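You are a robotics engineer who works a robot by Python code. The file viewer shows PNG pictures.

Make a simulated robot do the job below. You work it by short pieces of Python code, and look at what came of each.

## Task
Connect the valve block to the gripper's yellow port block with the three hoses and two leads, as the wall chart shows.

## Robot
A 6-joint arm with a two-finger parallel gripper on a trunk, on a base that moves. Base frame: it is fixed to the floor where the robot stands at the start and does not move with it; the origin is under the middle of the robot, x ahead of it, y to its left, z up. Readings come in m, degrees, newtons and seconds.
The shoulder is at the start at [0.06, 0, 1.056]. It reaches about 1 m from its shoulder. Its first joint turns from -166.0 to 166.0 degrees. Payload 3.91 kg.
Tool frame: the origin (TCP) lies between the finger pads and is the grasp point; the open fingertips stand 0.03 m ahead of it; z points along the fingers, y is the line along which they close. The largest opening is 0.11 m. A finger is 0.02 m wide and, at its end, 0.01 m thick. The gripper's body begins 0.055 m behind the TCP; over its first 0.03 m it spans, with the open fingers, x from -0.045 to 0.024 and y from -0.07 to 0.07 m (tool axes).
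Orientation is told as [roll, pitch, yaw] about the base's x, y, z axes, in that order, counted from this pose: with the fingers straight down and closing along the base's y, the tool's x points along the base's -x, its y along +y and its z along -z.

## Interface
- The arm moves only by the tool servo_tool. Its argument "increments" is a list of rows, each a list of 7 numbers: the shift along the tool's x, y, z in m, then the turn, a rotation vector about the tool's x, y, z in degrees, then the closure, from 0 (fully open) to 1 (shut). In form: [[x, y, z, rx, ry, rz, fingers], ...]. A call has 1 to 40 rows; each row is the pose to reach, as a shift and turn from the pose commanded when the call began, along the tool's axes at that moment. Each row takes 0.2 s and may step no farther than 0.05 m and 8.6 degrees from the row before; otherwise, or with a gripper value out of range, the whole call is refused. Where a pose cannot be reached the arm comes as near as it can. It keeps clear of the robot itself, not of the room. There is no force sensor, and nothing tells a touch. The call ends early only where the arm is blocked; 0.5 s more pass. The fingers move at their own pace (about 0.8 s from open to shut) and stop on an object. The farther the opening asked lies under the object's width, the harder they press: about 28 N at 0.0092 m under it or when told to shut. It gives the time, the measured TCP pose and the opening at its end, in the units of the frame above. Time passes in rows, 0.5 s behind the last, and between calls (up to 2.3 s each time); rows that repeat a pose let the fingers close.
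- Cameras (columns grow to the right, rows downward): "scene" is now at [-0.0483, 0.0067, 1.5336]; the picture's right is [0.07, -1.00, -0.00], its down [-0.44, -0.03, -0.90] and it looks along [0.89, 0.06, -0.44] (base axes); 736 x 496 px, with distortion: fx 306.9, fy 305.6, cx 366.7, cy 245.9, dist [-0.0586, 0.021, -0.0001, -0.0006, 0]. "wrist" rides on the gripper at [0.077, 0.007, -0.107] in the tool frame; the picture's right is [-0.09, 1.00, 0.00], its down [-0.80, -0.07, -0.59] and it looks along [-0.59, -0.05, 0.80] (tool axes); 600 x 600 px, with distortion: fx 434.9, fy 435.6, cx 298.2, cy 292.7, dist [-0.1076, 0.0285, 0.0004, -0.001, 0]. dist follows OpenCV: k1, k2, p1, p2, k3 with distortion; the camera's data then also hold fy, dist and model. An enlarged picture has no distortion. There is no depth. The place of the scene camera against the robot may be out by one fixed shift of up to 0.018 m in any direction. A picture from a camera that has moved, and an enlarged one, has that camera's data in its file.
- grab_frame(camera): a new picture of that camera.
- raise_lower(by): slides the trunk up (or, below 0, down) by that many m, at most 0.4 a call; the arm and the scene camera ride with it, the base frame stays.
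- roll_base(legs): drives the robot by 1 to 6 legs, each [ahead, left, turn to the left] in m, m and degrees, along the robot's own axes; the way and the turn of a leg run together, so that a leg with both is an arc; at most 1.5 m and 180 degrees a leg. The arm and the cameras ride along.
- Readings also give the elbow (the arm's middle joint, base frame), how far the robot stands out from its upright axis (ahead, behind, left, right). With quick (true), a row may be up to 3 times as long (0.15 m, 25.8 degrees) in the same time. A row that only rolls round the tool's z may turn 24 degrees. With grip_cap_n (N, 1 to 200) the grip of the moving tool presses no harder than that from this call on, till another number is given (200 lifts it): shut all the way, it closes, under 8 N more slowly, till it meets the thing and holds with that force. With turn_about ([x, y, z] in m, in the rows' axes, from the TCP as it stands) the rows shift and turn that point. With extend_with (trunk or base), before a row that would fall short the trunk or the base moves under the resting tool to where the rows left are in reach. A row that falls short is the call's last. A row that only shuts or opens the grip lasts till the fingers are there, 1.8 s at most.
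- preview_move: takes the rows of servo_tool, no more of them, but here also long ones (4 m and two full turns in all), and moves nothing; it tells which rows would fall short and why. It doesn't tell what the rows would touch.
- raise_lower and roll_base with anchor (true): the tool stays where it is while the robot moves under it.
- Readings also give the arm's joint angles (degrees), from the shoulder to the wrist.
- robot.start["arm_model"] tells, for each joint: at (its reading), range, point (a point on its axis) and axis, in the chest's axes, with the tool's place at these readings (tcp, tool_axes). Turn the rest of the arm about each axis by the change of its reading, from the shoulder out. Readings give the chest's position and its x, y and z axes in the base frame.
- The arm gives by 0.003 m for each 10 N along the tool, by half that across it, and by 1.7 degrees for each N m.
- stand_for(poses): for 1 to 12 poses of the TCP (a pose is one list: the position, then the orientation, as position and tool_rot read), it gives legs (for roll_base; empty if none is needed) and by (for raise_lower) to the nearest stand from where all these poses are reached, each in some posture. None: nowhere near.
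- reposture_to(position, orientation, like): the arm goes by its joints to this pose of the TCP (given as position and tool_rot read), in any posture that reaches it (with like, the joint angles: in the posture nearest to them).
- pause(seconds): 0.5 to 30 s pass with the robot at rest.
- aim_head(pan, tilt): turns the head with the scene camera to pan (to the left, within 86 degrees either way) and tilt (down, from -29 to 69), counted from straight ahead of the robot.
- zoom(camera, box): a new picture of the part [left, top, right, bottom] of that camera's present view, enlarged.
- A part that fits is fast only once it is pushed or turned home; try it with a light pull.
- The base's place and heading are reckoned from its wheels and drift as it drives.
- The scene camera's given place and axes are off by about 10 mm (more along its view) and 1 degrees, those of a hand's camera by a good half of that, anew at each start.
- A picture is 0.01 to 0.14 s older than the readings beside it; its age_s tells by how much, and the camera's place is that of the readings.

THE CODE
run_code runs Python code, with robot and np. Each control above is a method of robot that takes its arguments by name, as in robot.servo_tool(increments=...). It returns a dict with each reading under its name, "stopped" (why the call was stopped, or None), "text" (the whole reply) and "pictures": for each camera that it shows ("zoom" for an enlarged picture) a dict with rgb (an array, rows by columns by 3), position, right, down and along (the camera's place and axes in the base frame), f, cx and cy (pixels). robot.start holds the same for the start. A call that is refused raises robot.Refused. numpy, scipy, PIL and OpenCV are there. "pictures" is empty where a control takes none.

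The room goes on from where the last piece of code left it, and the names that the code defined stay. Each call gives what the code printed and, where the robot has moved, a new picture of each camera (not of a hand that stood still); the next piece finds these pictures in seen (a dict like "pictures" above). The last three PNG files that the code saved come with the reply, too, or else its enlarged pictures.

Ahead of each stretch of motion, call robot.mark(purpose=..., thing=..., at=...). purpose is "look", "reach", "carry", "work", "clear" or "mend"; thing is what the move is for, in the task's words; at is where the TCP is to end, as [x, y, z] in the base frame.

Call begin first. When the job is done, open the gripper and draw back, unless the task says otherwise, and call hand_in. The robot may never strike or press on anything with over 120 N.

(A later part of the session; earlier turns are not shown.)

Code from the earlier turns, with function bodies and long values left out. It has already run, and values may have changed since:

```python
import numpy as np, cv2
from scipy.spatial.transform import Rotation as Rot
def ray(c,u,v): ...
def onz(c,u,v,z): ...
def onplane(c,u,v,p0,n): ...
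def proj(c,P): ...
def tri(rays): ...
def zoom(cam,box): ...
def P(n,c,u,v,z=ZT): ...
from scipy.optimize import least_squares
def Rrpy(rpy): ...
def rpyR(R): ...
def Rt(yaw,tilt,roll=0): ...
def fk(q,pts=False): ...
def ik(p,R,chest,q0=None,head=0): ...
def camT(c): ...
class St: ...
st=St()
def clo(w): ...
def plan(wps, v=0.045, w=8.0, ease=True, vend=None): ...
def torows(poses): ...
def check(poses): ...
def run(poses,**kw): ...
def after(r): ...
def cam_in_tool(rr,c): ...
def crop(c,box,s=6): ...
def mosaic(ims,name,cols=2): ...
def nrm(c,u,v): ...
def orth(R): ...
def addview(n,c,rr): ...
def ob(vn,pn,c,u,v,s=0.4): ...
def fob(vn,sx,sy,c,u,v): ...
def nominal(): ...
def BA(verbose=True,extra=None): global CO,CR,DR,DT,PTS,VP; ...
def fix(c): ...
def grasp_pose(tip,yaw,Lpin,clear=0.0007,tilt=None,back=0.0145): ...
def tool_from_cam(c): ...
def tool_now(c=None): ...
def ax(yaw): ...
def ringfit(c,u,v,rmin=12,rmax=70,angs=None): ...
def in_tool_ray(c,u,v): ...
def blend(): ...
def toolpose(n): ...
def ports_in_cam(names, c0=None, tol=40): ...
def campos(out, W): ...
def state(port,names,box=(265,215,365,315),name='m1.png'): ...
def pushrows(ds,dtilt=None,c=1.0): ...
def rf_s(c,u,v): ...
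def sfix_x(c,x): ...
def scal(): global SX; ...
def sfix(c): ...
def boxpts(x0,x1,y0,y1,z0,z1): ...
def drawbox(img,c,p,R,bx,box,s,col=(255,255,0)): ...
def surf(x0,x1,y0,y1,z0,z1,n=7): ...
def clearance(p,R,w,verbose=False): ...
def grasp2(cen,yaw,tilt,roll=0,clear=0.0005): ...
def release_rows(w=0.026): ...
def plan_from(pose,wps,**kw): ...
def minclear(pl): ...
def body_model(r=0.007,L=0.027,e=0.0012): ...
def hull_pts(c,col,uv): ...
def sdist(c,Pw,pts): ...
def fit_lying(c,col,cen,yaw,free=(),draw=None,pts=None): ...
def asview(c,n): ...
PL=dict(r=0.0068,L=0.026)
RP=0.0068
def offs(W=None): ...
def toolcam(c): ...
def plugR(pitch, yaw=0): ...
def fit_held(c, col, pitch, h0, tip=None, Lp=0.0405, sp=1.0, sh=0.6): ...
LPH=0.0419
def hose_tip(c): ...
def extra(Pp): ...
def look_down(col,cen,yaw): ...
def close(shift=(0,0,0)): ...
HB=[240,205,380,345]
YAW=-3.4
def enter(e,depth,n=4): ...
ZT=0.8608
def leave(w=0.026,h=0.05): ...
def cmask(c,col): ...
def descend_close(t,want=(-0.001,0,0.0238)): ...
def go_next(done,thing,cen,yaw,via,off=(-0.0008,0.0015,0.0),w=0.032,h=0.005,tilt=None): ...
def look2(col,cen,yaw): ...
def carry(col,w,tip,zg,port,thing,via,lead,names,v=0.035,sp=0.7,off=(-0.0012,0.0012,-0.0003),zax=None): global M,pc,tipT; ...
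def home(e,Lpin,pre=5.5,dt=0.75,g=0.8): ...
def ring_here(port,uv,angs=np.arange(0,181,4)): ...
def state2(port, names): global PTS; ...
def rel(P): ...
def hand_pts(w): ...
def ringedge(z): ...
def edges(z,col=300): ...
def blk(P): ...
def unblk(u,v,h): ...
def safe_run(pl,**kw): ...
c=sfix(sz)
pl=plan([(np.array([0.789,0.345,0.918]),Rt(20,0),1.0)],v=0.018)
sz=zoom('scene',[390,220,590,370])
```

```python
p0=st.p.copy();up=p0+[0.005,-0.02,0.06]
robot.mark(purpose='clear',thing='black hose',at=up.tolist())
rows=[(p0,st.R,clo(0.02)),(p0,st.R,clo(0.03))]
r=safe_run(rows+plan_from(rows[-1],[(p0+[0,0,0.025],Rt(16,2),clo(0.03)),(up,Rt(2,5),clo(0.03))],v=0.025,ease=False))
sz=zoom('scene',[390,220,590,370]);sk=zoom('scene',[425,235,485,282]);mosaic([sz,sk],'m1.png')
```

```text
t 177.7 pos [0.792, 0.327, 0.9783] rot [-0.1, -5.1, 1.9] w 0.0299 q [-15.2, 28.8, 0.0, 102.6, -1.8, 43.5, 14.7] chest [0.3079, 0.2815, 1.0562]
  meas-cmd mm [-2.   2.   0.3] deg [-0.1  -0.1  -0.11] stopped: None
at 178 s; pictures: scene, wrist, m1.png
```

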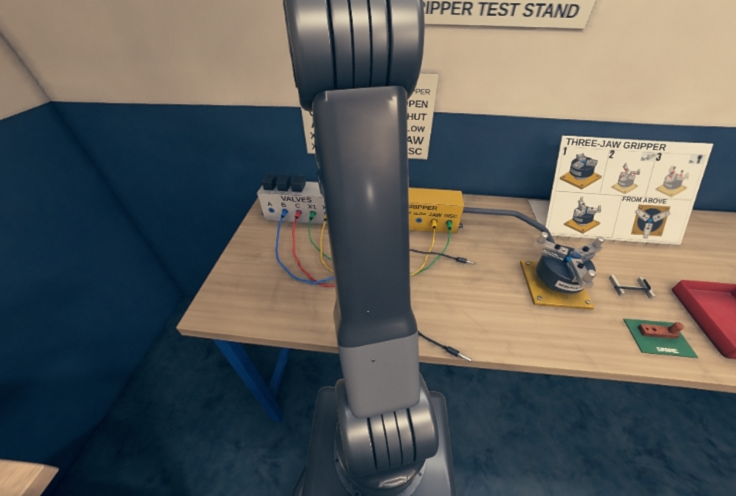

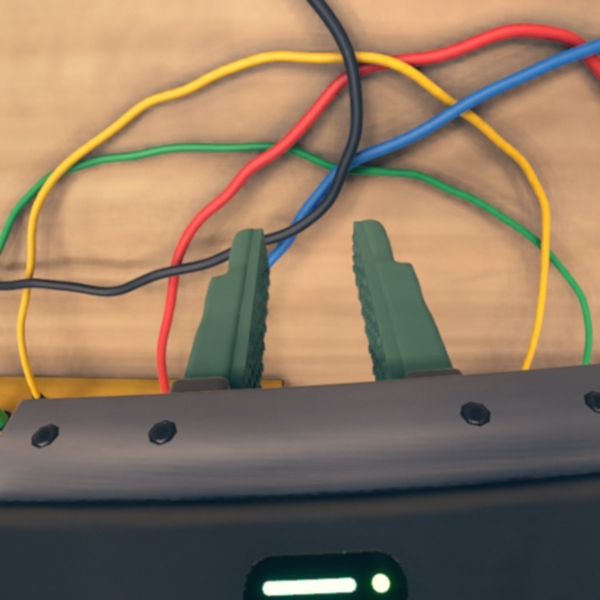

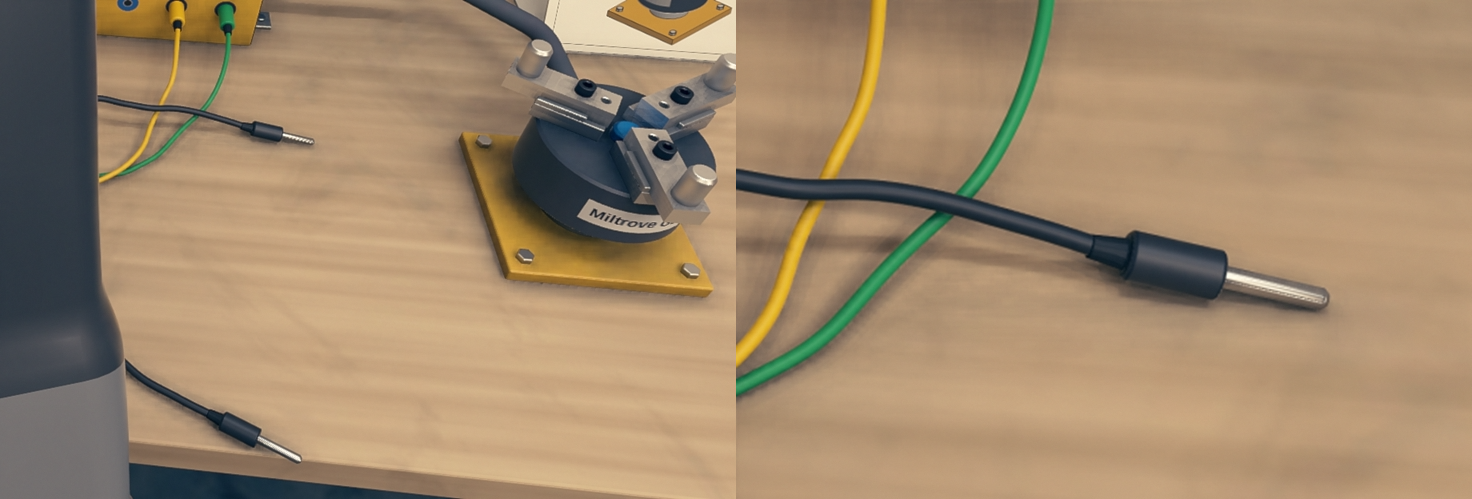

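```python
c=sfix(sk)
tipK=onz(c,1329-736,299,ZT+0.003);bootK=onz(c,1090-736,245,ZT+0.012);print(tipK,bootK,np.linalg.norm(tipK-bootK))
yK=np.degrees(np.arctan2(*(tipK-bootK)[1::-1]));cK=tipK-ax(yK)*0.042;print(cK,yK)
pg,Rg=grasp2(cK,yK,10,0,0.0);off=np.array([-0.0005,0.0012,0]);stop=pg-off+[0,0,0.02]
pl=plan([(np.array([0.835,0.18,1.0]),Rt(-55,9),clo(0.03)),(stop+[0,0.012,0.04],Rt(yK+5,10),clo(0.03)),(stop,Rg,clo(0.03))]);minclear(pl)
robot.mark(purpose='reach',thing='black hose, far plug',at=pg.tolist())
r=safe_run(pl)
Wk=robot.grab_frame(camera='wrist')['pictures']['wrist'];wk=zoom('wrist',[235,145,395,305]);mosaic([wk],'m1.png')
```

```text
[0.8426 0.0196 0.8638] [0.8506 0.0839 0.8728] 0.06538223621903842
[0.8478 0.0613 0.8638] -97.10636054395148
min clearance (0.061, 'body', 'yellow') row 13 of 14
t 181.7 pos [0.8456, 0.067, 0.9122] rot [0.4, -9.7, -97.2] w 0.0299 q [13.8, 46.0, 0.0, 88.0, -13.5, 45.2, 93.1] chest [0.3091, 0.2796, 1.0562]
  meas-cmd mm [-3.3  2.6  0.1] deg [ 0.25 -0.43 -0.03] stopped: None
at 182 s; pictures: scene, wrist, m1.png
```

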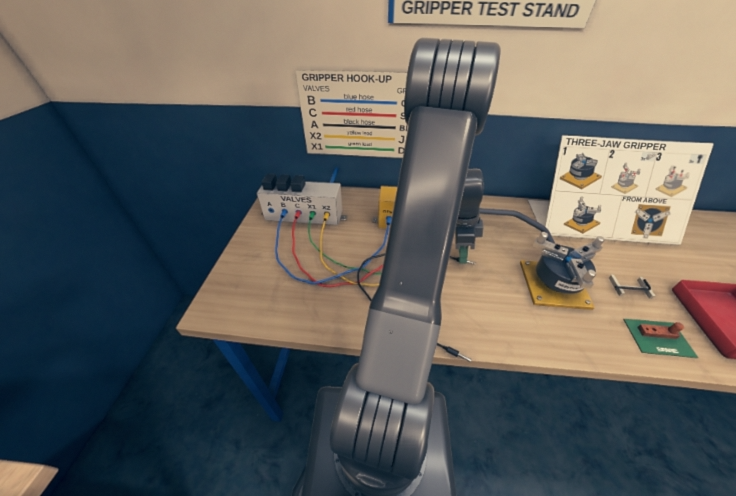

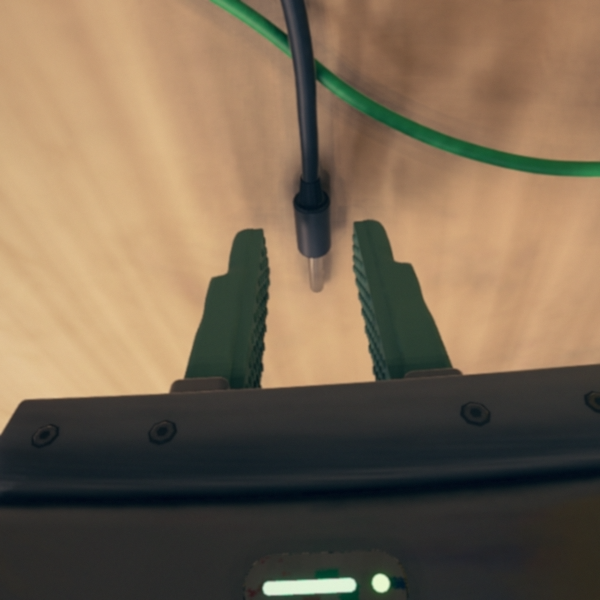

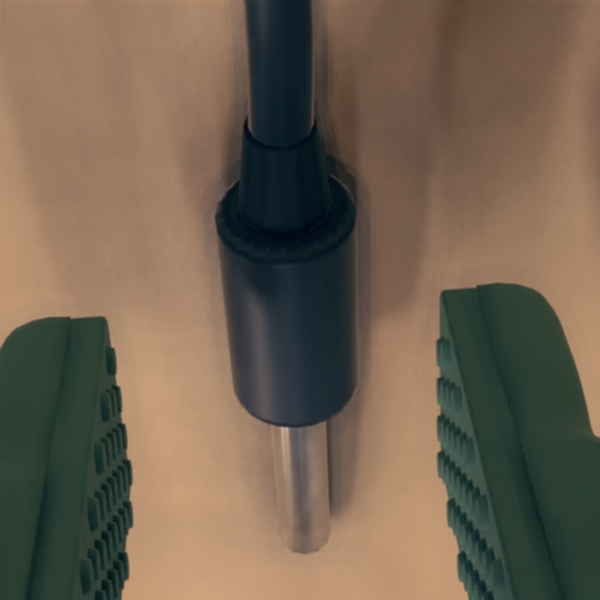

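```python
def fit_pts(c,pts,x0,scene=None):
    # pts: dict of picked pixels; x = centre, yaw, nose-down pitch
    def frame(x): return x[:3],Rot.from_euler('ZY',[x[3],x[4]],degrees=True).as_matrix()
    def f(x):
        p,M=frame(x);res=[]
        res+=list(proj(c,p+M@[-0.0225,0,0])[0]-pts['boot'])
        res+=list(proj(c,p+M@[LPH,0,0.002])[0]-pts['tip'])
        uv=proj(c,p+body_model(**PL)@M.T);i=np.argmax(uv[:,1]);res+=[uv[i,1]-pts['front'][1]]
        res+=[uv[:,0].min()-pts['left'],uv[:,0].max()-pts['right']]
        if scene:
            for k,a in (('tip',0.0425),('boot',-0.0225)): res+=list((proj(scene[0],p+M@[a,0,0])[0]-scene[1][k])*0.15)
        low=min((p+M@[0.041,0,-0.003])[2],(p+M@[0.012,0,-RP])[2],(p+M@[-0.012,0,-RP])[2]);res.append((low-ZT)/0.0005)
        return np.array(res)
    s=least_squares(f,x0,x_scale=[.001,.001,.001,1,1]);print('fit',s.x,s.fun.round(1));return s.x
pm,Rm=tool_now(Wk);dz=(st.mp[2]-pm[2])/2;wf=fix(wk);wf['position']=wf['position']+[0,0,dz];pm=pm+[0,0,dz]
xK=fit_pts(wf,dict(boot=(280,129),tip=(306,553),front=(298,427),left=216,right=358),np.r_[cK[:2],ZT+0.009,yK,7],scene=(sfix(sk),dict(tip=(593,299),boot=(354,245))))
print(Rm.T@(xK[:3]-pm),rpyR(Rm))
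```

```text
fit [  0.8474   0.0628   0.8694 -97.3723   7.9137] [ 0.  -0.2  0.4 -0.2  0.5  0.4 -0.8 -0.8  0.3 -0.6  0.3 -0.1]
[0.0029 0.0018 0.0426] [  0.3761  -9.6527 -97.2398]
at 182 s; pictures: none, as the robot has not moved
```

```python
t=Rm.T@(xK[:3]-pm);d=st.R@(t-np.array([-0.0018,0.0006,0.0224]));print(d)
p=st.p+d
r=run([(st.p+d*0.5,st.R,st.c),(st.p+d*0.9,st.R,clo(0.027)),(p,st.R,clo(0.022)),(p,st.R,1.0),(p,st.R,1.0),(p,st.R,1.0)])
w24=zoom('wrist',HB);mosaic([w24],'m1.png');pm,Rm=tool_now();print(pm);zg=(pm[2]+st.mp[2])/2
```

```text
[ 0.0014  0.0009 -0.0207]
t 183.6 pos [0.8486, 0.0671, 0.8924] rot [0.2, -9.9, -97.2] w 0.0126 q [13.6, 48.3, 0.0, 88.1, -14.5, 43.1, 94.4] chest [0.3091, 0.2796, 1.0562]
  meas-cmd mm [-1.6  1.8  1.1] deg [ 0.07 -0.21 -0.06] stopped: None
[0.8488 0.0689 0.8909]
at 184 s; pictures: scene, wrist, m1.png
```

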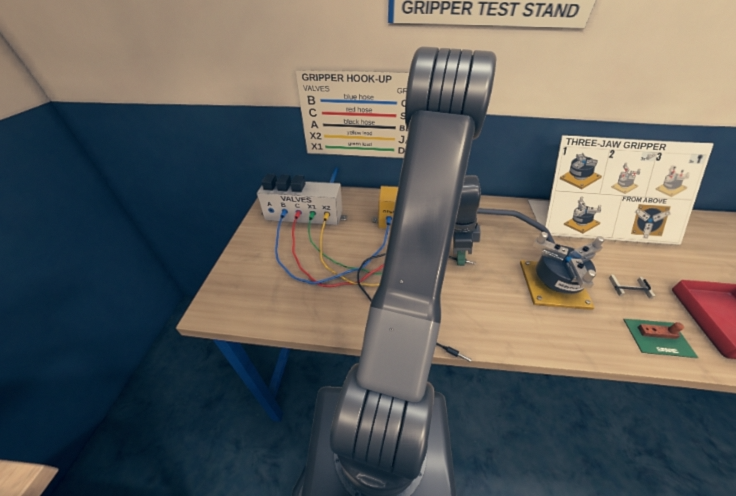

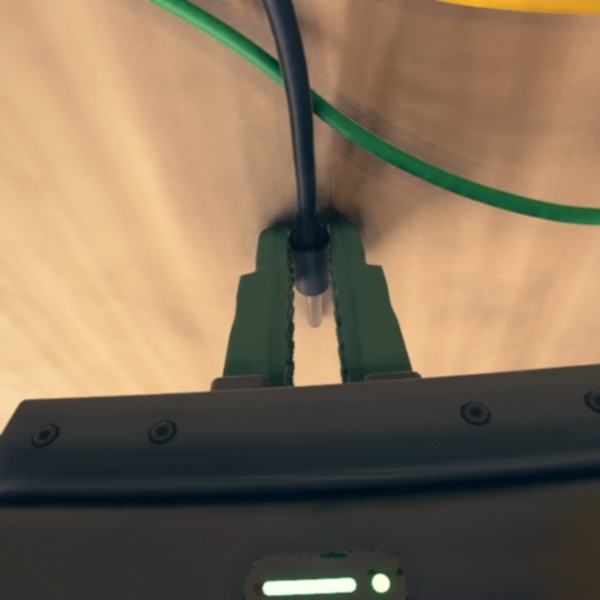

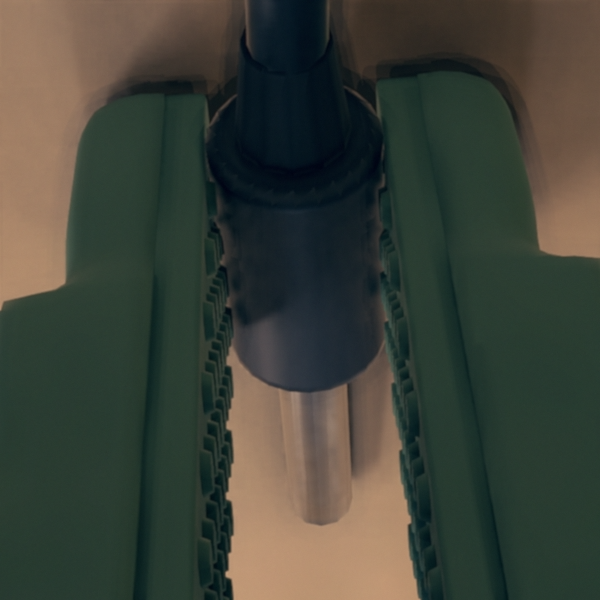

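```python
def held_pts(c,pts,pitch0,cz_world,tilt_world,sp=1.0,sh=0.0005):
    tc=toolcam(c);up=plugR(tilt_world)[:,2]
    def f(x):
        p=x[:3];M=plugR(x[3],x[4]);res=[]
        res+=list((proj(tc,p+M@[-0.0225,0,0])[0]-pts['boot'])*0.4)
        res+=list(proj(tc,p+M@[LPH,0,0.002])[0]-pts['tip'])
        uv=proj(tc,p+body_model(**PL)@M.T);res+=[uv[:,1].max()-pts['front']]
        res+=[(x[3]-pitch0)/sp,(p@up-cz_world)/sh,p[1]/0.0003,x[4]/1.0]
        return np.array(res)
    s=least_squares(f,[0,0,0.023,pitch0,0],x_scale=[.001,.001,.001,1,1]);print('held',s.x,s.fun.round(1));return s.x[:3],plugR(s.x[3],s.x[4])
pc,M=held_pts(w24,dict(boot=(287,47),tip=(321,525),front=392.5),17.8,xK[2]-zg,9.9)
tipT=pc+M[:,0]*0.0425;pitch=np.degrees(np.arcsin(M[2,0]));Ri=Rt(YAW,pitch);print(tipT,pitch)
print('clear at home',clearance(PTS['A']-ax(YAW)*0.013-Ri@pc,Ri,0.0125))
off=np.array([-0.0013,0.0015,-0.0003]);tgt=PTS['A']-ax(YAW)*0.010-Ri@tipT;t2=tgt-off
pl=plan([(st.p+[0.002,0.004,0.055],Rt(-93,12),1.0),(np.array([0.865,0.17,1.06]),Rt(-70,14),1.0),(np.array([0.875,0.40,1.10]),Rt(-30,16),1.0),(np.array([0.875,0.61,1.02]),Rt(-5,pitch),1.0),(t2+[-0.035,0.0,0.022],Ri,1.0),(t2,Ri,1.0)],v=0.038);minclear(pl);check(pl)
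```

```text
held [-0.0014 -0.      0.0231 17.6358 -0.4   ] [-0.  -0.9  0.  -0.4  0.8 -0.2 -0.4 -0.1 -0.4]
[-0.0419 -0.0003  0.036 ] 17.635395978661542
clear at home (0.0027, 'fing', 'valve')
min clearance (0.0408, 'fing', 'valve') row 22 of 23
q min [-44.3  26.7  62.3 -17.4  45.4  54.9   0. ] max [ 13.3  57.6  87.6 -14.9  60.1  93.1   0. ]
every row is in reach
at 184 s; pictures: scene, wrist
```

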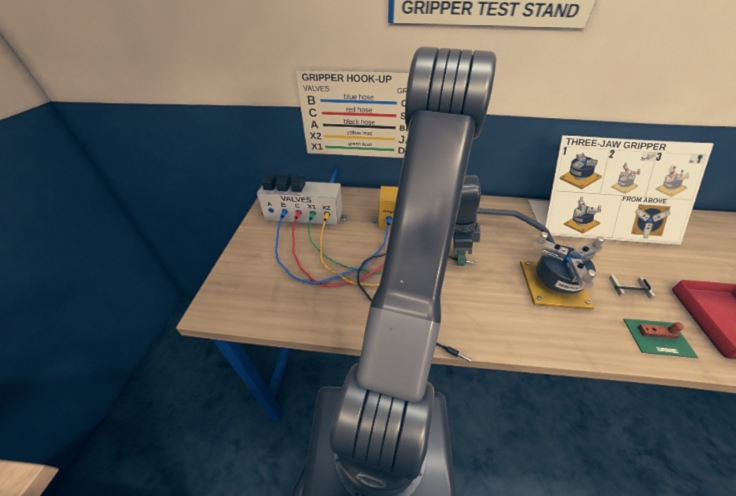

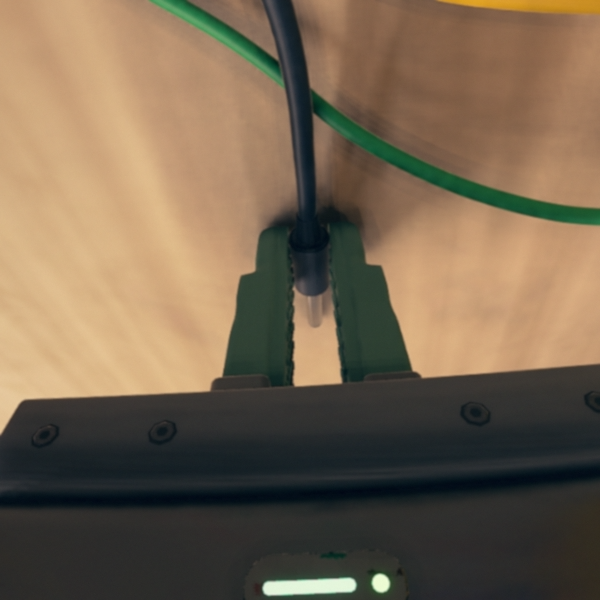

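```python
pl=plan([(st.p+[0.002,0.004,0.055],Rt(-96,12),1.0),(np.array([0.868,0.17,1.06]),Rt(-86,14),1.0),(np.array([0.88,0.40,1.10]),Rt(-55,16),1.0),(np.array([0.88,0.61,1.02]),Rt(-14,pitch),1.0),(t2+[-0.035,0.0,0.022],Rt(-5,pitch),1.0),(t2,Ri,1.0)],v=0.038);minclear(pl)
robot.mark(purpose='carry',thing='black hose to valve port A',at=(tgt+ax(YAW)*0.04).tolist())
r=safe_run(pl)
e=state('A',['A'],box=HB);mosaic([w24,st.z],'m1.png')
```

```text
min clearance (0.0408, 'fing', 'valve') row 22 of 23
t 189.2 pos [0.9417, 0.6558, 0.9286] rot [-0.3, -18.1, -3.3] w 0.0126 q [-41.7, 57.2, 0.0, 62.8, -17.2, 48.5, 55.5] chest [0.3099, 0.2829, 1.0558]
  meas-cmd mm [-2.6  3.3  1.4] deg [-0.31 -0.45  0.01] stopped: None
n 1 port-tip mm [10.86 -0.57 -1.23]  seen-cmd mm [-2.4   2.05  0.56] rpy [ -0.23 -18.05  -3.3 ]
at 190 s; pictures: scene, wrist, m1.png
```

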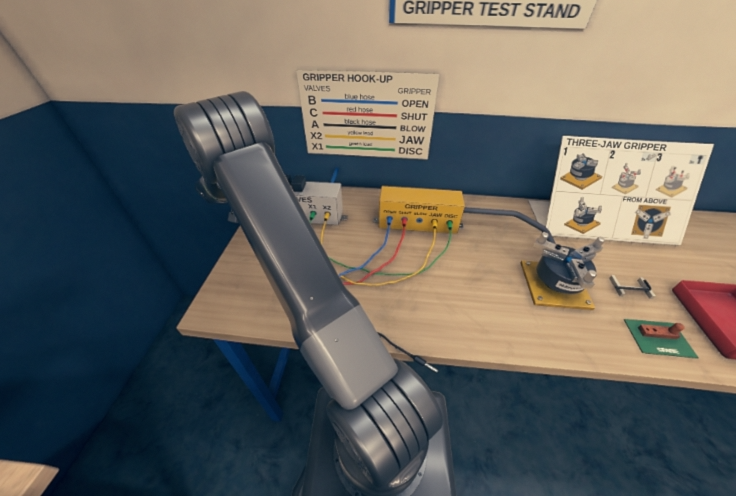

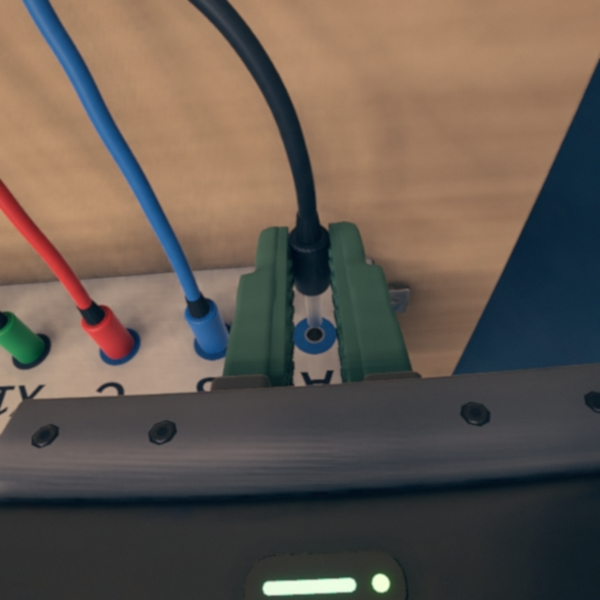

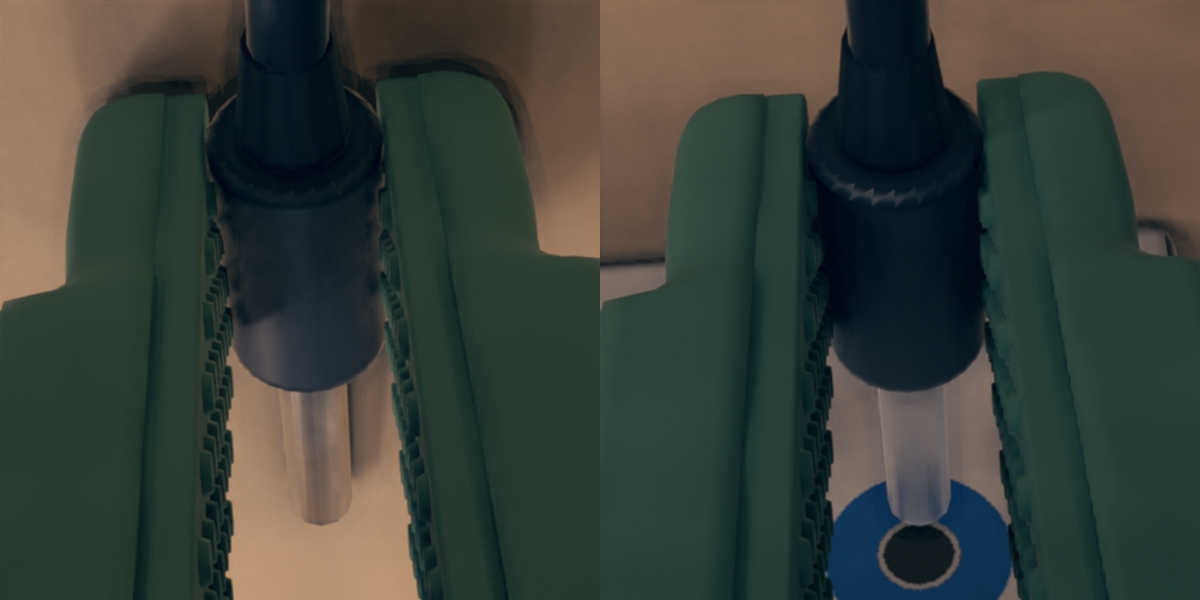

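```python
print(st.p, st.mp, tipT, pc)
print(PTS)
z=zoom('wrist',HB)
```

```text
[0.9443 0.6525 0.9272] [0.9417 0.6558 0.9286] [-0.0419 -0.0003  0.036 ] [-0.0014 -0.      0.0231]
{'A': array([1.0037, 0.65  , 0.9053]), 'B': array([1.001 , 0.6043, 0.9054]), 'BLOW': array([0.976 , 0.1786, 0.9053]), 'C': array([0.9982, 0.5586, 0.9053]), 'DISC': array([0.9705, 0.0872, 0.9053]), 'JAW': array([0.9733, 0.1329, 0.9053]), 'OPEN': array([0.9815, 0.2701, 0.9053]), 'SHUT': array([0.9787, 0.2244, 0.9053]), 'X1': array([0.9955, 0.5129, 0.9053]), 'X2': array([0.9928, 0.4671, 0.9053]), 'b1': array([ 0.7187, -0.1151,  0.8764]), 'b2': array([ 0.8409, -0.1222,  0.8764]), 'bb': array([ 0.6118, -0.1648,  0.8679]), 'bt': array([ 0.6114, -0.2307,  0.868 ]), 'c1b': array([ 0.7064, -0.1007,  0.8612]), 'c1t': array([ 0.7061, -0.1003,  0.8724]), 'c2t': array([ 0.8544, -0.1093,  0.872 ]), 'rb': array([ 0.726 , -0.0007,  0.8683]), 'rt': array([ 0.7033, -0.0617,  0.8681])}
at 190 s; pictures: 558_zoom.png
```

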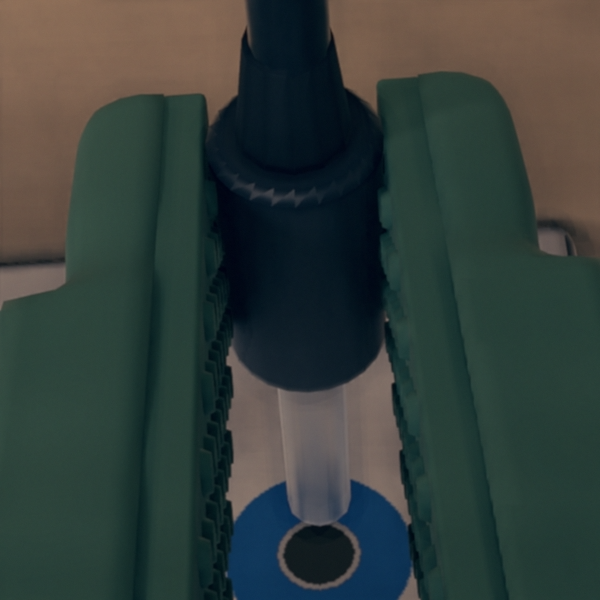

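```python
robot.mark(purpose='work',thing='black hose into port A',at=(st.p+ax(YAW)*0.045).tolist())
r=enter([10.9,-0.4,-0.5],3.5)
print(r['stopped'],st.p,st.mp,(st.mp-st.p)*1000)
z=zoom('wrist',HB); z2=zoom('wrist',(200,150,440,390)); mosaic([z,z2],'m1.png')
```

```text
t 190.8 pos [0.9588, 0.654, 0.927] rot [-0.3, -17.9, -3.3] w 0.0126 q [-40.7, 58.5, 0.0, 60.1, -16.5, 49.6, 53.8] chest [0.31, 0.283, 1.0558]
  meas-cmd mm [0.2 2.8 0.3] deg [-0.3  -0.25  0.01] stopped: None
None [0.9586 0.6512 0.9267] [0.9588 0.654  0.927 ] [0.1631 2.7838 0.2845]
at 191 s; pictures: scene, wrist, m1.png
```

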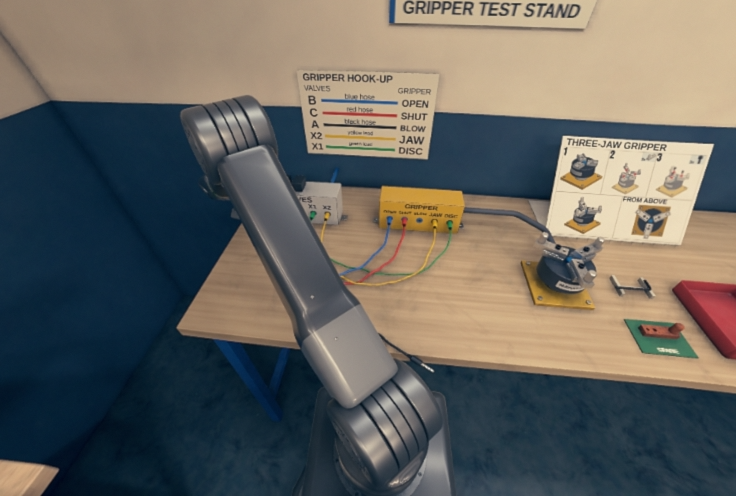

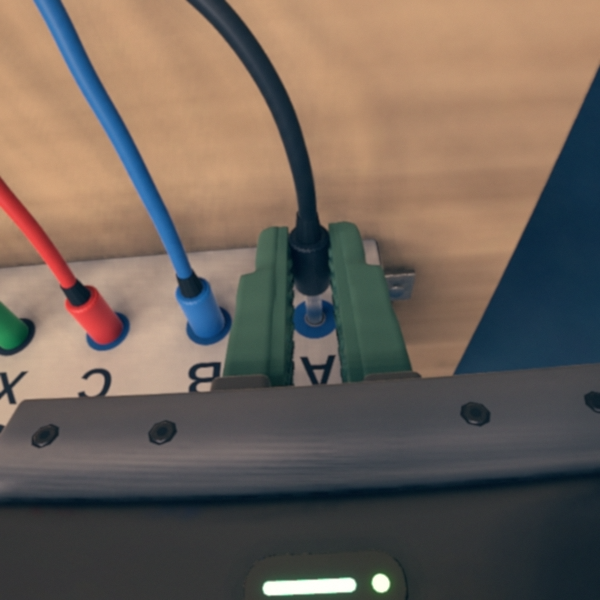

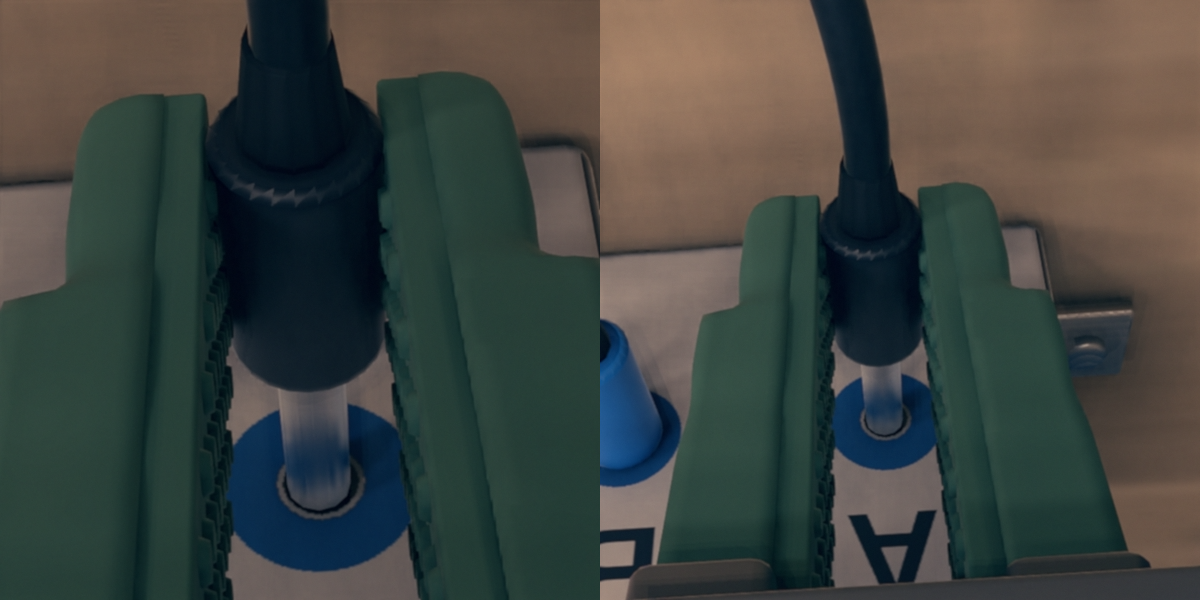

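```python
st.p_in=st.p.copy();st.mp_in=st.mp.copy()
r=home([-5.4,0.3,0],30.3,7.0,dt=0.75)
print(r['stopped'],st.p,st.mp,(st.mp-st.p)*1000,'travel',(st.mp-st.mp_in)@ax(YAW)*1000)
z=zoom('wrist',HB); z2=zoom('wrist',(170,170,410,410)); mosaic([z,z2],'m1.png')
```

```text
t 192.5 pos [0.9821, 0.652, 0.9277] rot [-0.2, -17.9, -3.5] w 0.0126 q [-39.2, 61.2, 0.0, 54.4, -15.5, 52.2, 51.2] chest [0.3074, 0.2828, 1.0562]
  meas-cmd mm [-8.4  2.4  1. ] deg [-0.16  0.5  -0.16] stopped: None
None [0.9905 0.6496 0.9267] [0.9821 0.652  0.9277] [-8.3949  2.4361  0.9845] travel 23.377600737775644
at 193 s; pictures: scene, wrist, m1.png
```

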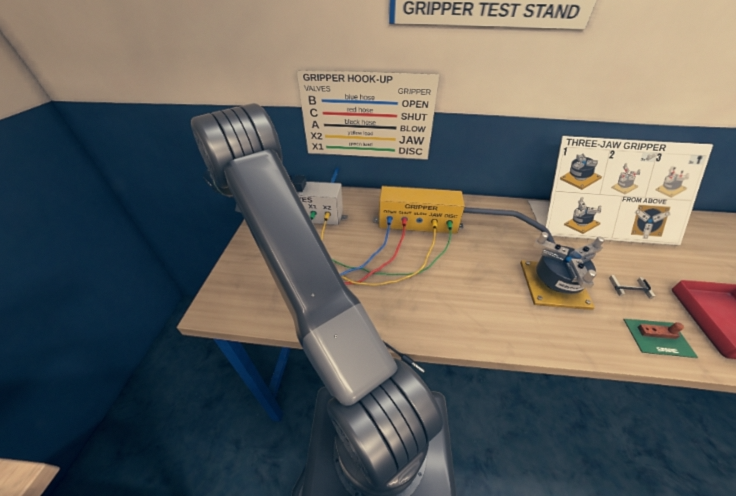

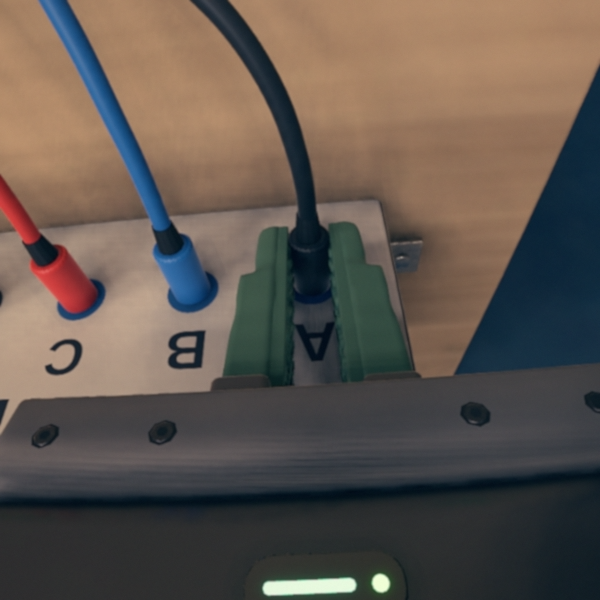

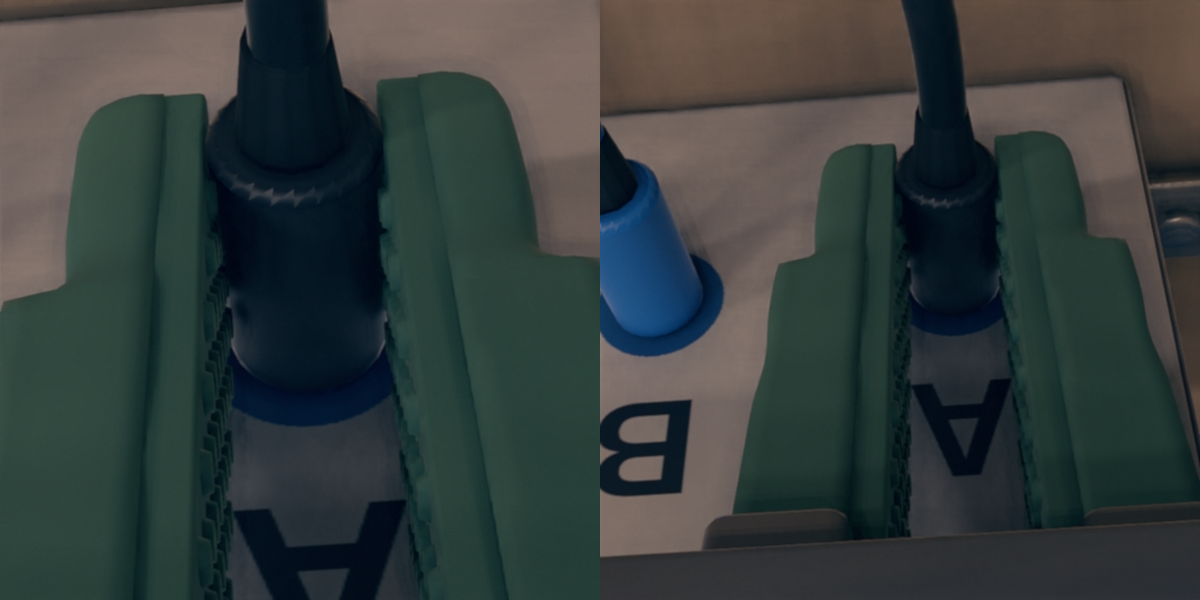

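```python
z=zoom('wrist',HB)
g=z['rgb'][370:445,300:320].astype(float).mean(1)
for i in range(0,75,1): print(370+i,g[i].round(0),end=' | ')
print()
print('ringedge',ringedge(z))
zz=zoom('wrist',(288,258,340,310))
from PIL import Image
im=np.clip((zz['rgb'].astype(float)/255)**0.55*330,0,255).astype(np.uint8);Image.fromarray(im).save('m1.png')
import inspect
```

```text
370 [ 5. 21. 33.] | 371 [ 4. 20. 33.] | 372 [ 4. 20. 33.] | 373 [ 4. 20. 33.] | 374 [ 4. 20. 33.] | 375 [ 4. 19. 32.] | 376 [ 4. 19. 32.] | 377 [ 3. 18. 32.] | 378 [ 3. 18. 32.] | 379 [ 3. 18. 32.] | 380 [ 3. 17. 31.] | 381 [ 3. 17. 31.] | 382 [ 3. 17. 31.] | 383 [ 3. 16. 30.] | 384 [ 2. 16. 30.] | 385 [ 2. 15. 30.] | 386 [ 2. 14. 29.] | 387 [ 2. 14. 29.] | 388 [ 2. 13. 29.] | 389 [ 2. 12. 28.] | 390 [ 1. 11. 28.] | 391 [ 1. 10. 29.] | 392 [ 1. 10. 31.] | 393 [ 1. 11. 32.] | 394 [ 1. 11. 34.] | 395 [ 1. 12. 35.] | 396 [ 1. 13. 36.] | 397 [ 1. 14. 38.] | 398 [ 1. 16. 39.] | 399 [ 1. 16. 40.] | 400 [ 1. 16. 40.] | 401 [ 1. 17. 41.] | 402 [ 2. 18. 42.] | 403 [ 2. 18. 42.] | 404 [ 2. 20. 43.] | 405 [ 2. 21. 44.] | 406 [ 2. 21. 45.] | 407 [ 2. 21. 45.] | 408 [ 2. 22. 45.] | 409 [ 2. 22. 46.] | 410 [ 2. 22. 46.] | 411 [ 2. 23. 47.] | 412 [ 2. 23. 47.] | 413 [ 2. 23. 48.] | 414 [ 2. 23. 48.] | 415 [ 2. 23. 48.] | 416 [ 2. 23. 48.] | 417 [ 2. 23. 48.] | 418 [ 2. 23. 47.] | 419 [ 2. 23. 48.] | 420 [ 2. 23. 48.] | 421 [ 2. 23. 48.] | 422 [ 2. 23. 48.] | 423 [ 2. 23. 48.] | 424 [ 4. 24. 47.] | 425 [12. 30. 49.] | 426 [26. 40. 55.] | 427 [38. 48. 59.] | 428 [43. 51. 60.] | 429 [44. 51. 59.] | 430 [44. 51. 59.] | 431 [44. 51. 59.] | 432 [44. 51. 59.] | 433 [44. 51. 59.] | 434 [44. 51. 58.] | 435 [44. 52. 59.] | 436 [45. 52. 59.] | 437 [45. 52. 59.] | 438 [46. 52. 59.] | 439 [46. 53. 60.] | 440 [46. 52. 59.] | 441 [46.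 52. 59.] | 442 [46. 52. 60.] | 443 [47. 53. 60.] | 444 [47. 53. 60.] | 
ringedge 425.9147397299687
at 193 s; pictures: m1.png
```

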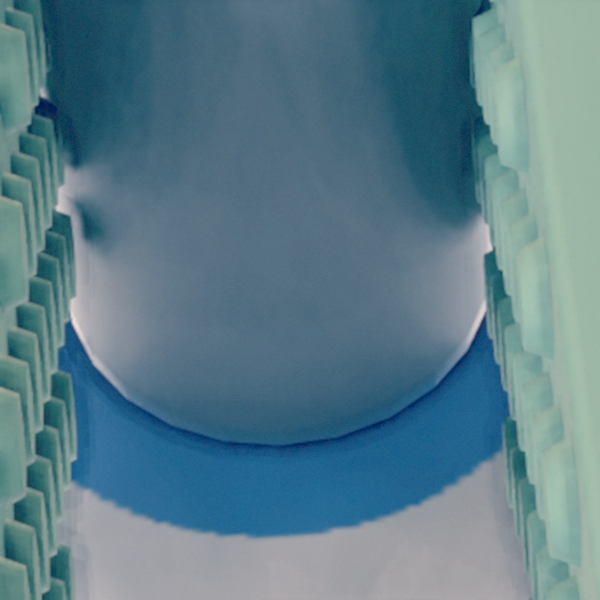

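```python
e0=ringedge(zoom('wrist',HB));mp0=st.mp.copy()
r=run(pushrows([-0.005,-0.008,-0.0095],[-0.4,-0.8,-1.0]))
z=zoom('wrist',HB);print('edge',e0,ringedge(z),'moved',(st.mp-mp0)*1000)
zz=zoom('wrist',(288,258,340,310))
zz['rgb']=np.clip((zz['rgb'].astype(float)/255)**0.55*330,0,255).astype(np.uint8)
zs=zoom('scene',(360,310,460,400))
mosaic([z,zz],'m1.png');mosaic([zs],'m2.png')
```

```text
t 193.5 pos [0.9821, 0.6517, 0.9278] rot [0.0, -17.9, -3.3] w 0.0126 q [-39.3, 60.7, 0.0, 55.1, -15.4, 51.8, 51.1] chest [0.3109, 0.2833, 1.056]
  meas-cmd mm [1.1 1.6 1.1] deg [-0.03 -0.51  0.1 ] stopped: None
edge 425.9225375112636 425.5177767556202 moved [ 0.  -0.3  0.1]
at 194 s; pictures: scene, wrist, m1.png, m2.png
```

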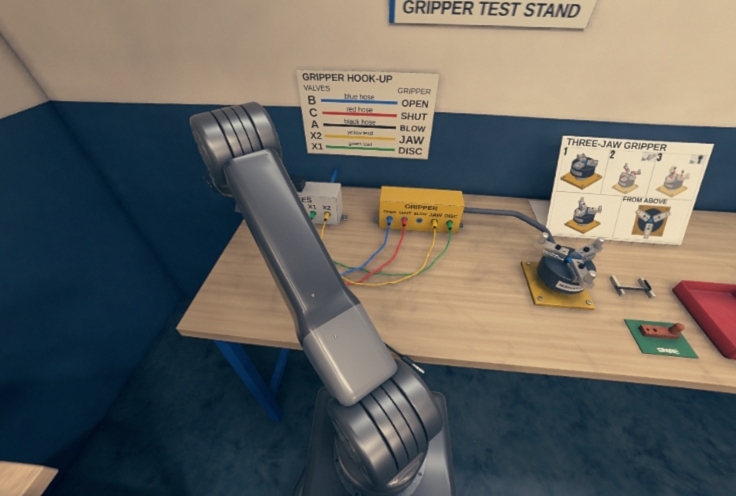

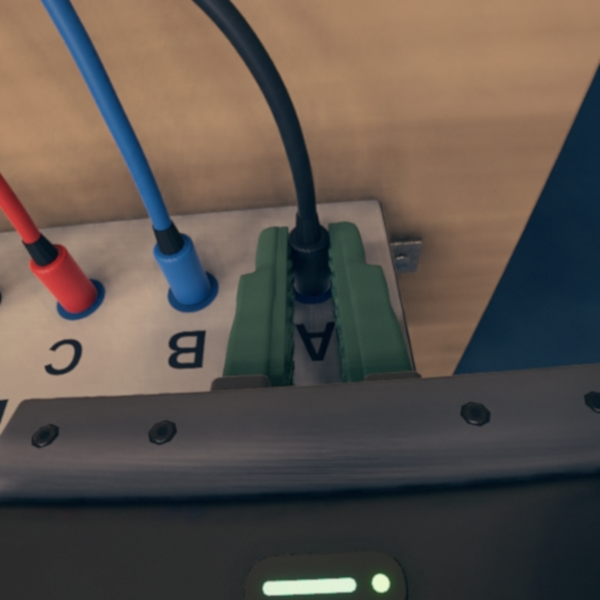

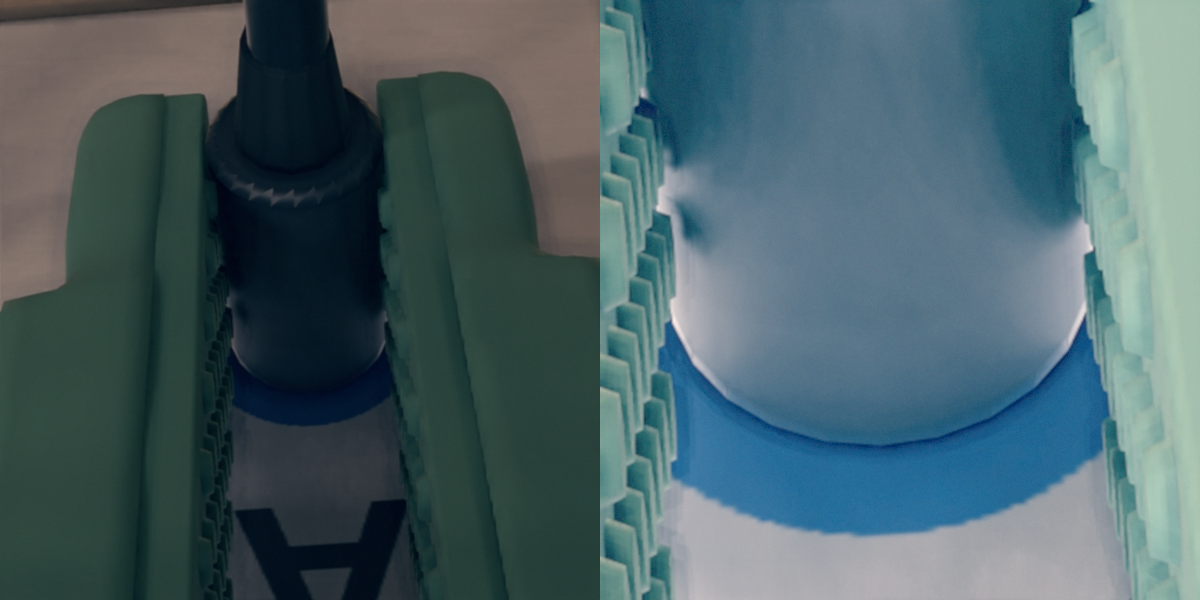

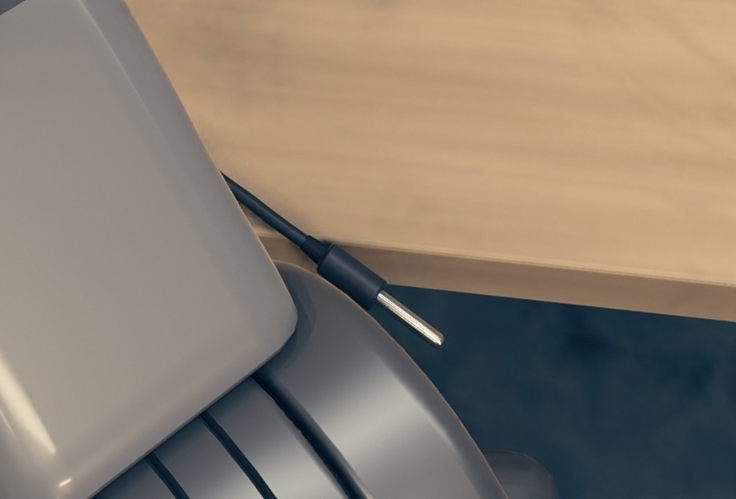

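```python
zs=zoom('scene',(385,335,435,380));c=sfix(zs);mosaic([zs],'m1.png')
print(zs['rgb'].shape,c['position'])
print(robot.start['arm_model'])
```

```text
(499, 736, 3) [0.2377 0.2938 1.5031]
{'at': [44.86, 20.11, 0.0, 81.65, 0.0, 78.25, -44.86], 'range': [[-164.0, 164.0], [-84.0, 118.0], [0.0, 0.0], [2.0, 152.0], [-164.0, 164.0], [-115.0, 115.0], [-172.0, 172.0]], 'point': [[0.0597, 0.0009, -0.1799], [0.0596, 0.001, 0.0001], [0.091, -0.0301, 0.1213], [0.131, -0.0697, 0.4212], [0.2037, -0.1422, 0.3489], [0.3277, -0.3574, 0.2993], [0.3277, -0.3575, 0.2293]], 'axis': [[0.0004, -0.001, -1.0], [0.7054, 0.7088, -0.0004], [0.0, 0.0, 0.0], [0.7054, 0.7088, -0.0004], [0.694, -0.6908, -0.2028], [0.7054, 0.7088, -0.0005], [0.0003, -0.001, -1.0]], 'slides': [False, False, False, False, False, False, False], 'tcp': [0.3278, -0.3576, 0.0943], 'tool_axes': [[-1.0, 0.0, -0.0003], [0.0, 1.0, -0.001], [0.0003, -0.001, -1.0]]}
at 194 s; pictures: m1.png
```

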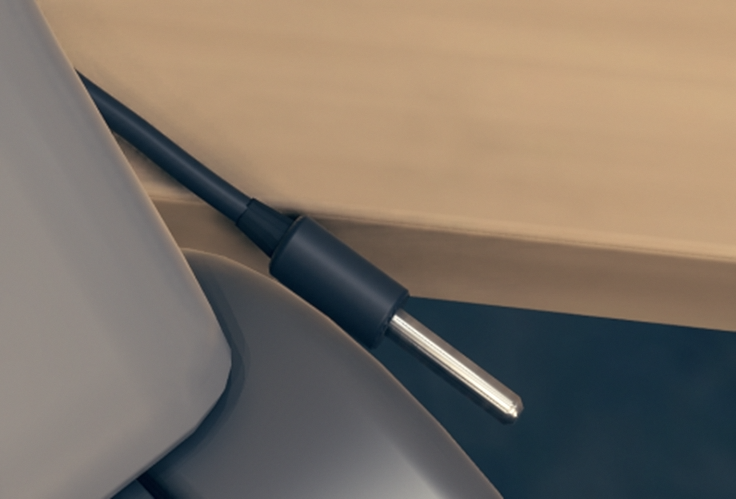

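```python
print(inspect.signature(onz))
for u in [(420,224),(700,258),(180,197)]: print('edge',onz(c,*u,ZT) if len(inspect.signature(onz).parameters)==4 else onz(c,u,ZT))
def oz(u,z):
    return onz(c,*u,z) if len(inspect.signature(onz).parameters)==4 else onz(c,u,z)
boot=oz((245,211),ZT+0.005);print('boot',boot)
for zt in [ZT+0.005,ZT-0.005,ZT-0.015,ZT-0.025,ZT-0.035]:
    t=oz((517,413),zt);d=t-boot
    print(zt,t,np.linalg.norm(d),np.degrees(np.arctan2(d[1],d[0])),np.degrees(np.arcsin(-d[2]/np.linalg.norm(d))))
print('hose',oz((80,80),ZT+0.003),oz((160,145),ZT+0.003))
```

```text
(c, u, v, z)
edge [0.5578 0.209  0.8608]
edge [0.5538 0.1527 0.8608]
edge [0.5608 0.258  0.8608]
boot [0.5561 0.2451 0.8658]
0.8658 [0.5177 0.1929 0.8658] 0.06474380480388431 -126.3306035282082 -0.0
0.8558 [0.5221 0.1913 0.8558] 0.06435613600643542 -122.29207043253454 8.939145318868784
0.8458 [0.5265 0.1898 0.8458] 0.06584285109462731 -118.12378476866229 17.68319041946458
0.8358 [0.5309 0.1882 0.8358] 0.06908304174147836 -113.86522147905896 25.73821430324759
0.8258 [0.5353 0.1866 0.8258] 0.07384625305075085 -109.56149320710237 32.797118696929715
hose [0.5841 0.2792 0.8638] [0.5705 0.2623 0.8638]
at 194 s; pictures: none, as the robot has not moved
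```

```python
ch=np.array(st.chest);print(ch,st.q)
cen=np.array([0.544,0.2265,0.865])
for tilt in (5,10,15,20):
    R=Rt(-125,tilt);p=cen-R[:,2]*0.021
    for h in (0,0.05,0.10,0.15):
        q,e=ik(p+[0,0,h],R,ch,[15,10,0,140,0,30,-120],0.26)
        q2,e2=ik(p+[0,0,h],R,ch,[15,10,0,140,0,30,120],0.26)
        print(tilt,h,q.round(0),round(e,3),q2.round(0),round(e2,3))
print(robot.stand_for(poses=[list(p)+list(rpyR(R))])['text'])
```

```text
[0.3109 0.2833 1.056 ] [-39.3, 60.7, 0.0, 55.1, -15.4, 51.8, 51.1]
5 0 [   6.   31.    0.  149.  -68.    5. -172.] 0.079 [ -4.  31.   0. 146. -34.   7. 163.] 0.0
5 0.05 [   0.   21.    0.  152.  -63.    8. -172.] 3.146 [ -7.  15.   0. 140.  -8.  28. 139.] 0.0
5 0.1 [ -22.    8.    0.  151.  -40.   25. -172.] 6.28 [ -7.   3.   0. 135.  -5.  45. 136.] 0.0
5 0.15 [ -45.  -17.    0.  143.  -20.   61. -172.] 7.668 [ -7.  -6.   0. 130.  -4.  60. 134.] 0.0
10 0 [  -2.   33.    0.  148.  -61.    9. -172.] 0.357 [ -7.  32.   0. 146. -39.  12. 171.] 0.0
10 0.05 [  -8.   22.    0.  151.  -55.   14. -172.] 3.277 [-11.  17.   0. 140. -13.  31. 148.] 0.0
10 0.1 [ -28.    8.    0.  148.  -34.   33. -172.] 6.082 [-11.   5.   0. 135.  -9.  48. 143.] 0.0
10 0.15 [ -44.  -11.    0.  141.  -20.   61. -172.] 7.499 [-11.  -4.   0. 130.  -8.  62. 141.] 0.0
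15 0 [  -8.   34.    0.  147.  -54.   14. -172.] 0.613 [-12.  33.   0. 144. -35.  17. 172.] 0.063
15 0.05 [ -16.   24.    0.  149.  -48.   21. -172.] 3.351 [-14.  19.   0. 139. -17.  35. 155.] 0.0
15 0.1 [ -31.   10.    0.  146.  -32.   39. -172.] 5.875 [-15.   7.   0. 135. -12.  50. 149.] 0.0
15 0.15 [ -43.   -6.    0.  140.  -21.   62. -172.] 7.32 [-15.  -2.   0. 130. -11.  64. 146.] 0.0
20 0 [ -14.   36.    0.  145.  -49.   19. -172.] 0.846 [-15.  35.   0. 141. -32.  23. 172.] 0.221
20 0.05 [ -21.   26.    0.  147.  -42.   27. -172.] 3.379 [-17.  21.   0. 138. -20.  38. 160.] 0.0
20 0.1 [ -33.   13.    0.  144.  -30.   43. -172.] 5.673 [-18.  10.   0. 134. -15.  53. 154.] 0.0
20 0.15 [ -42.   -1.    0.  139.  -21.   64. -172.] 7.136 [-18.   1.   0. 129. -13.  67. 150.] 0.0
legs: []
by: -0.1
at 194 s; pictures: scene, wrist
```

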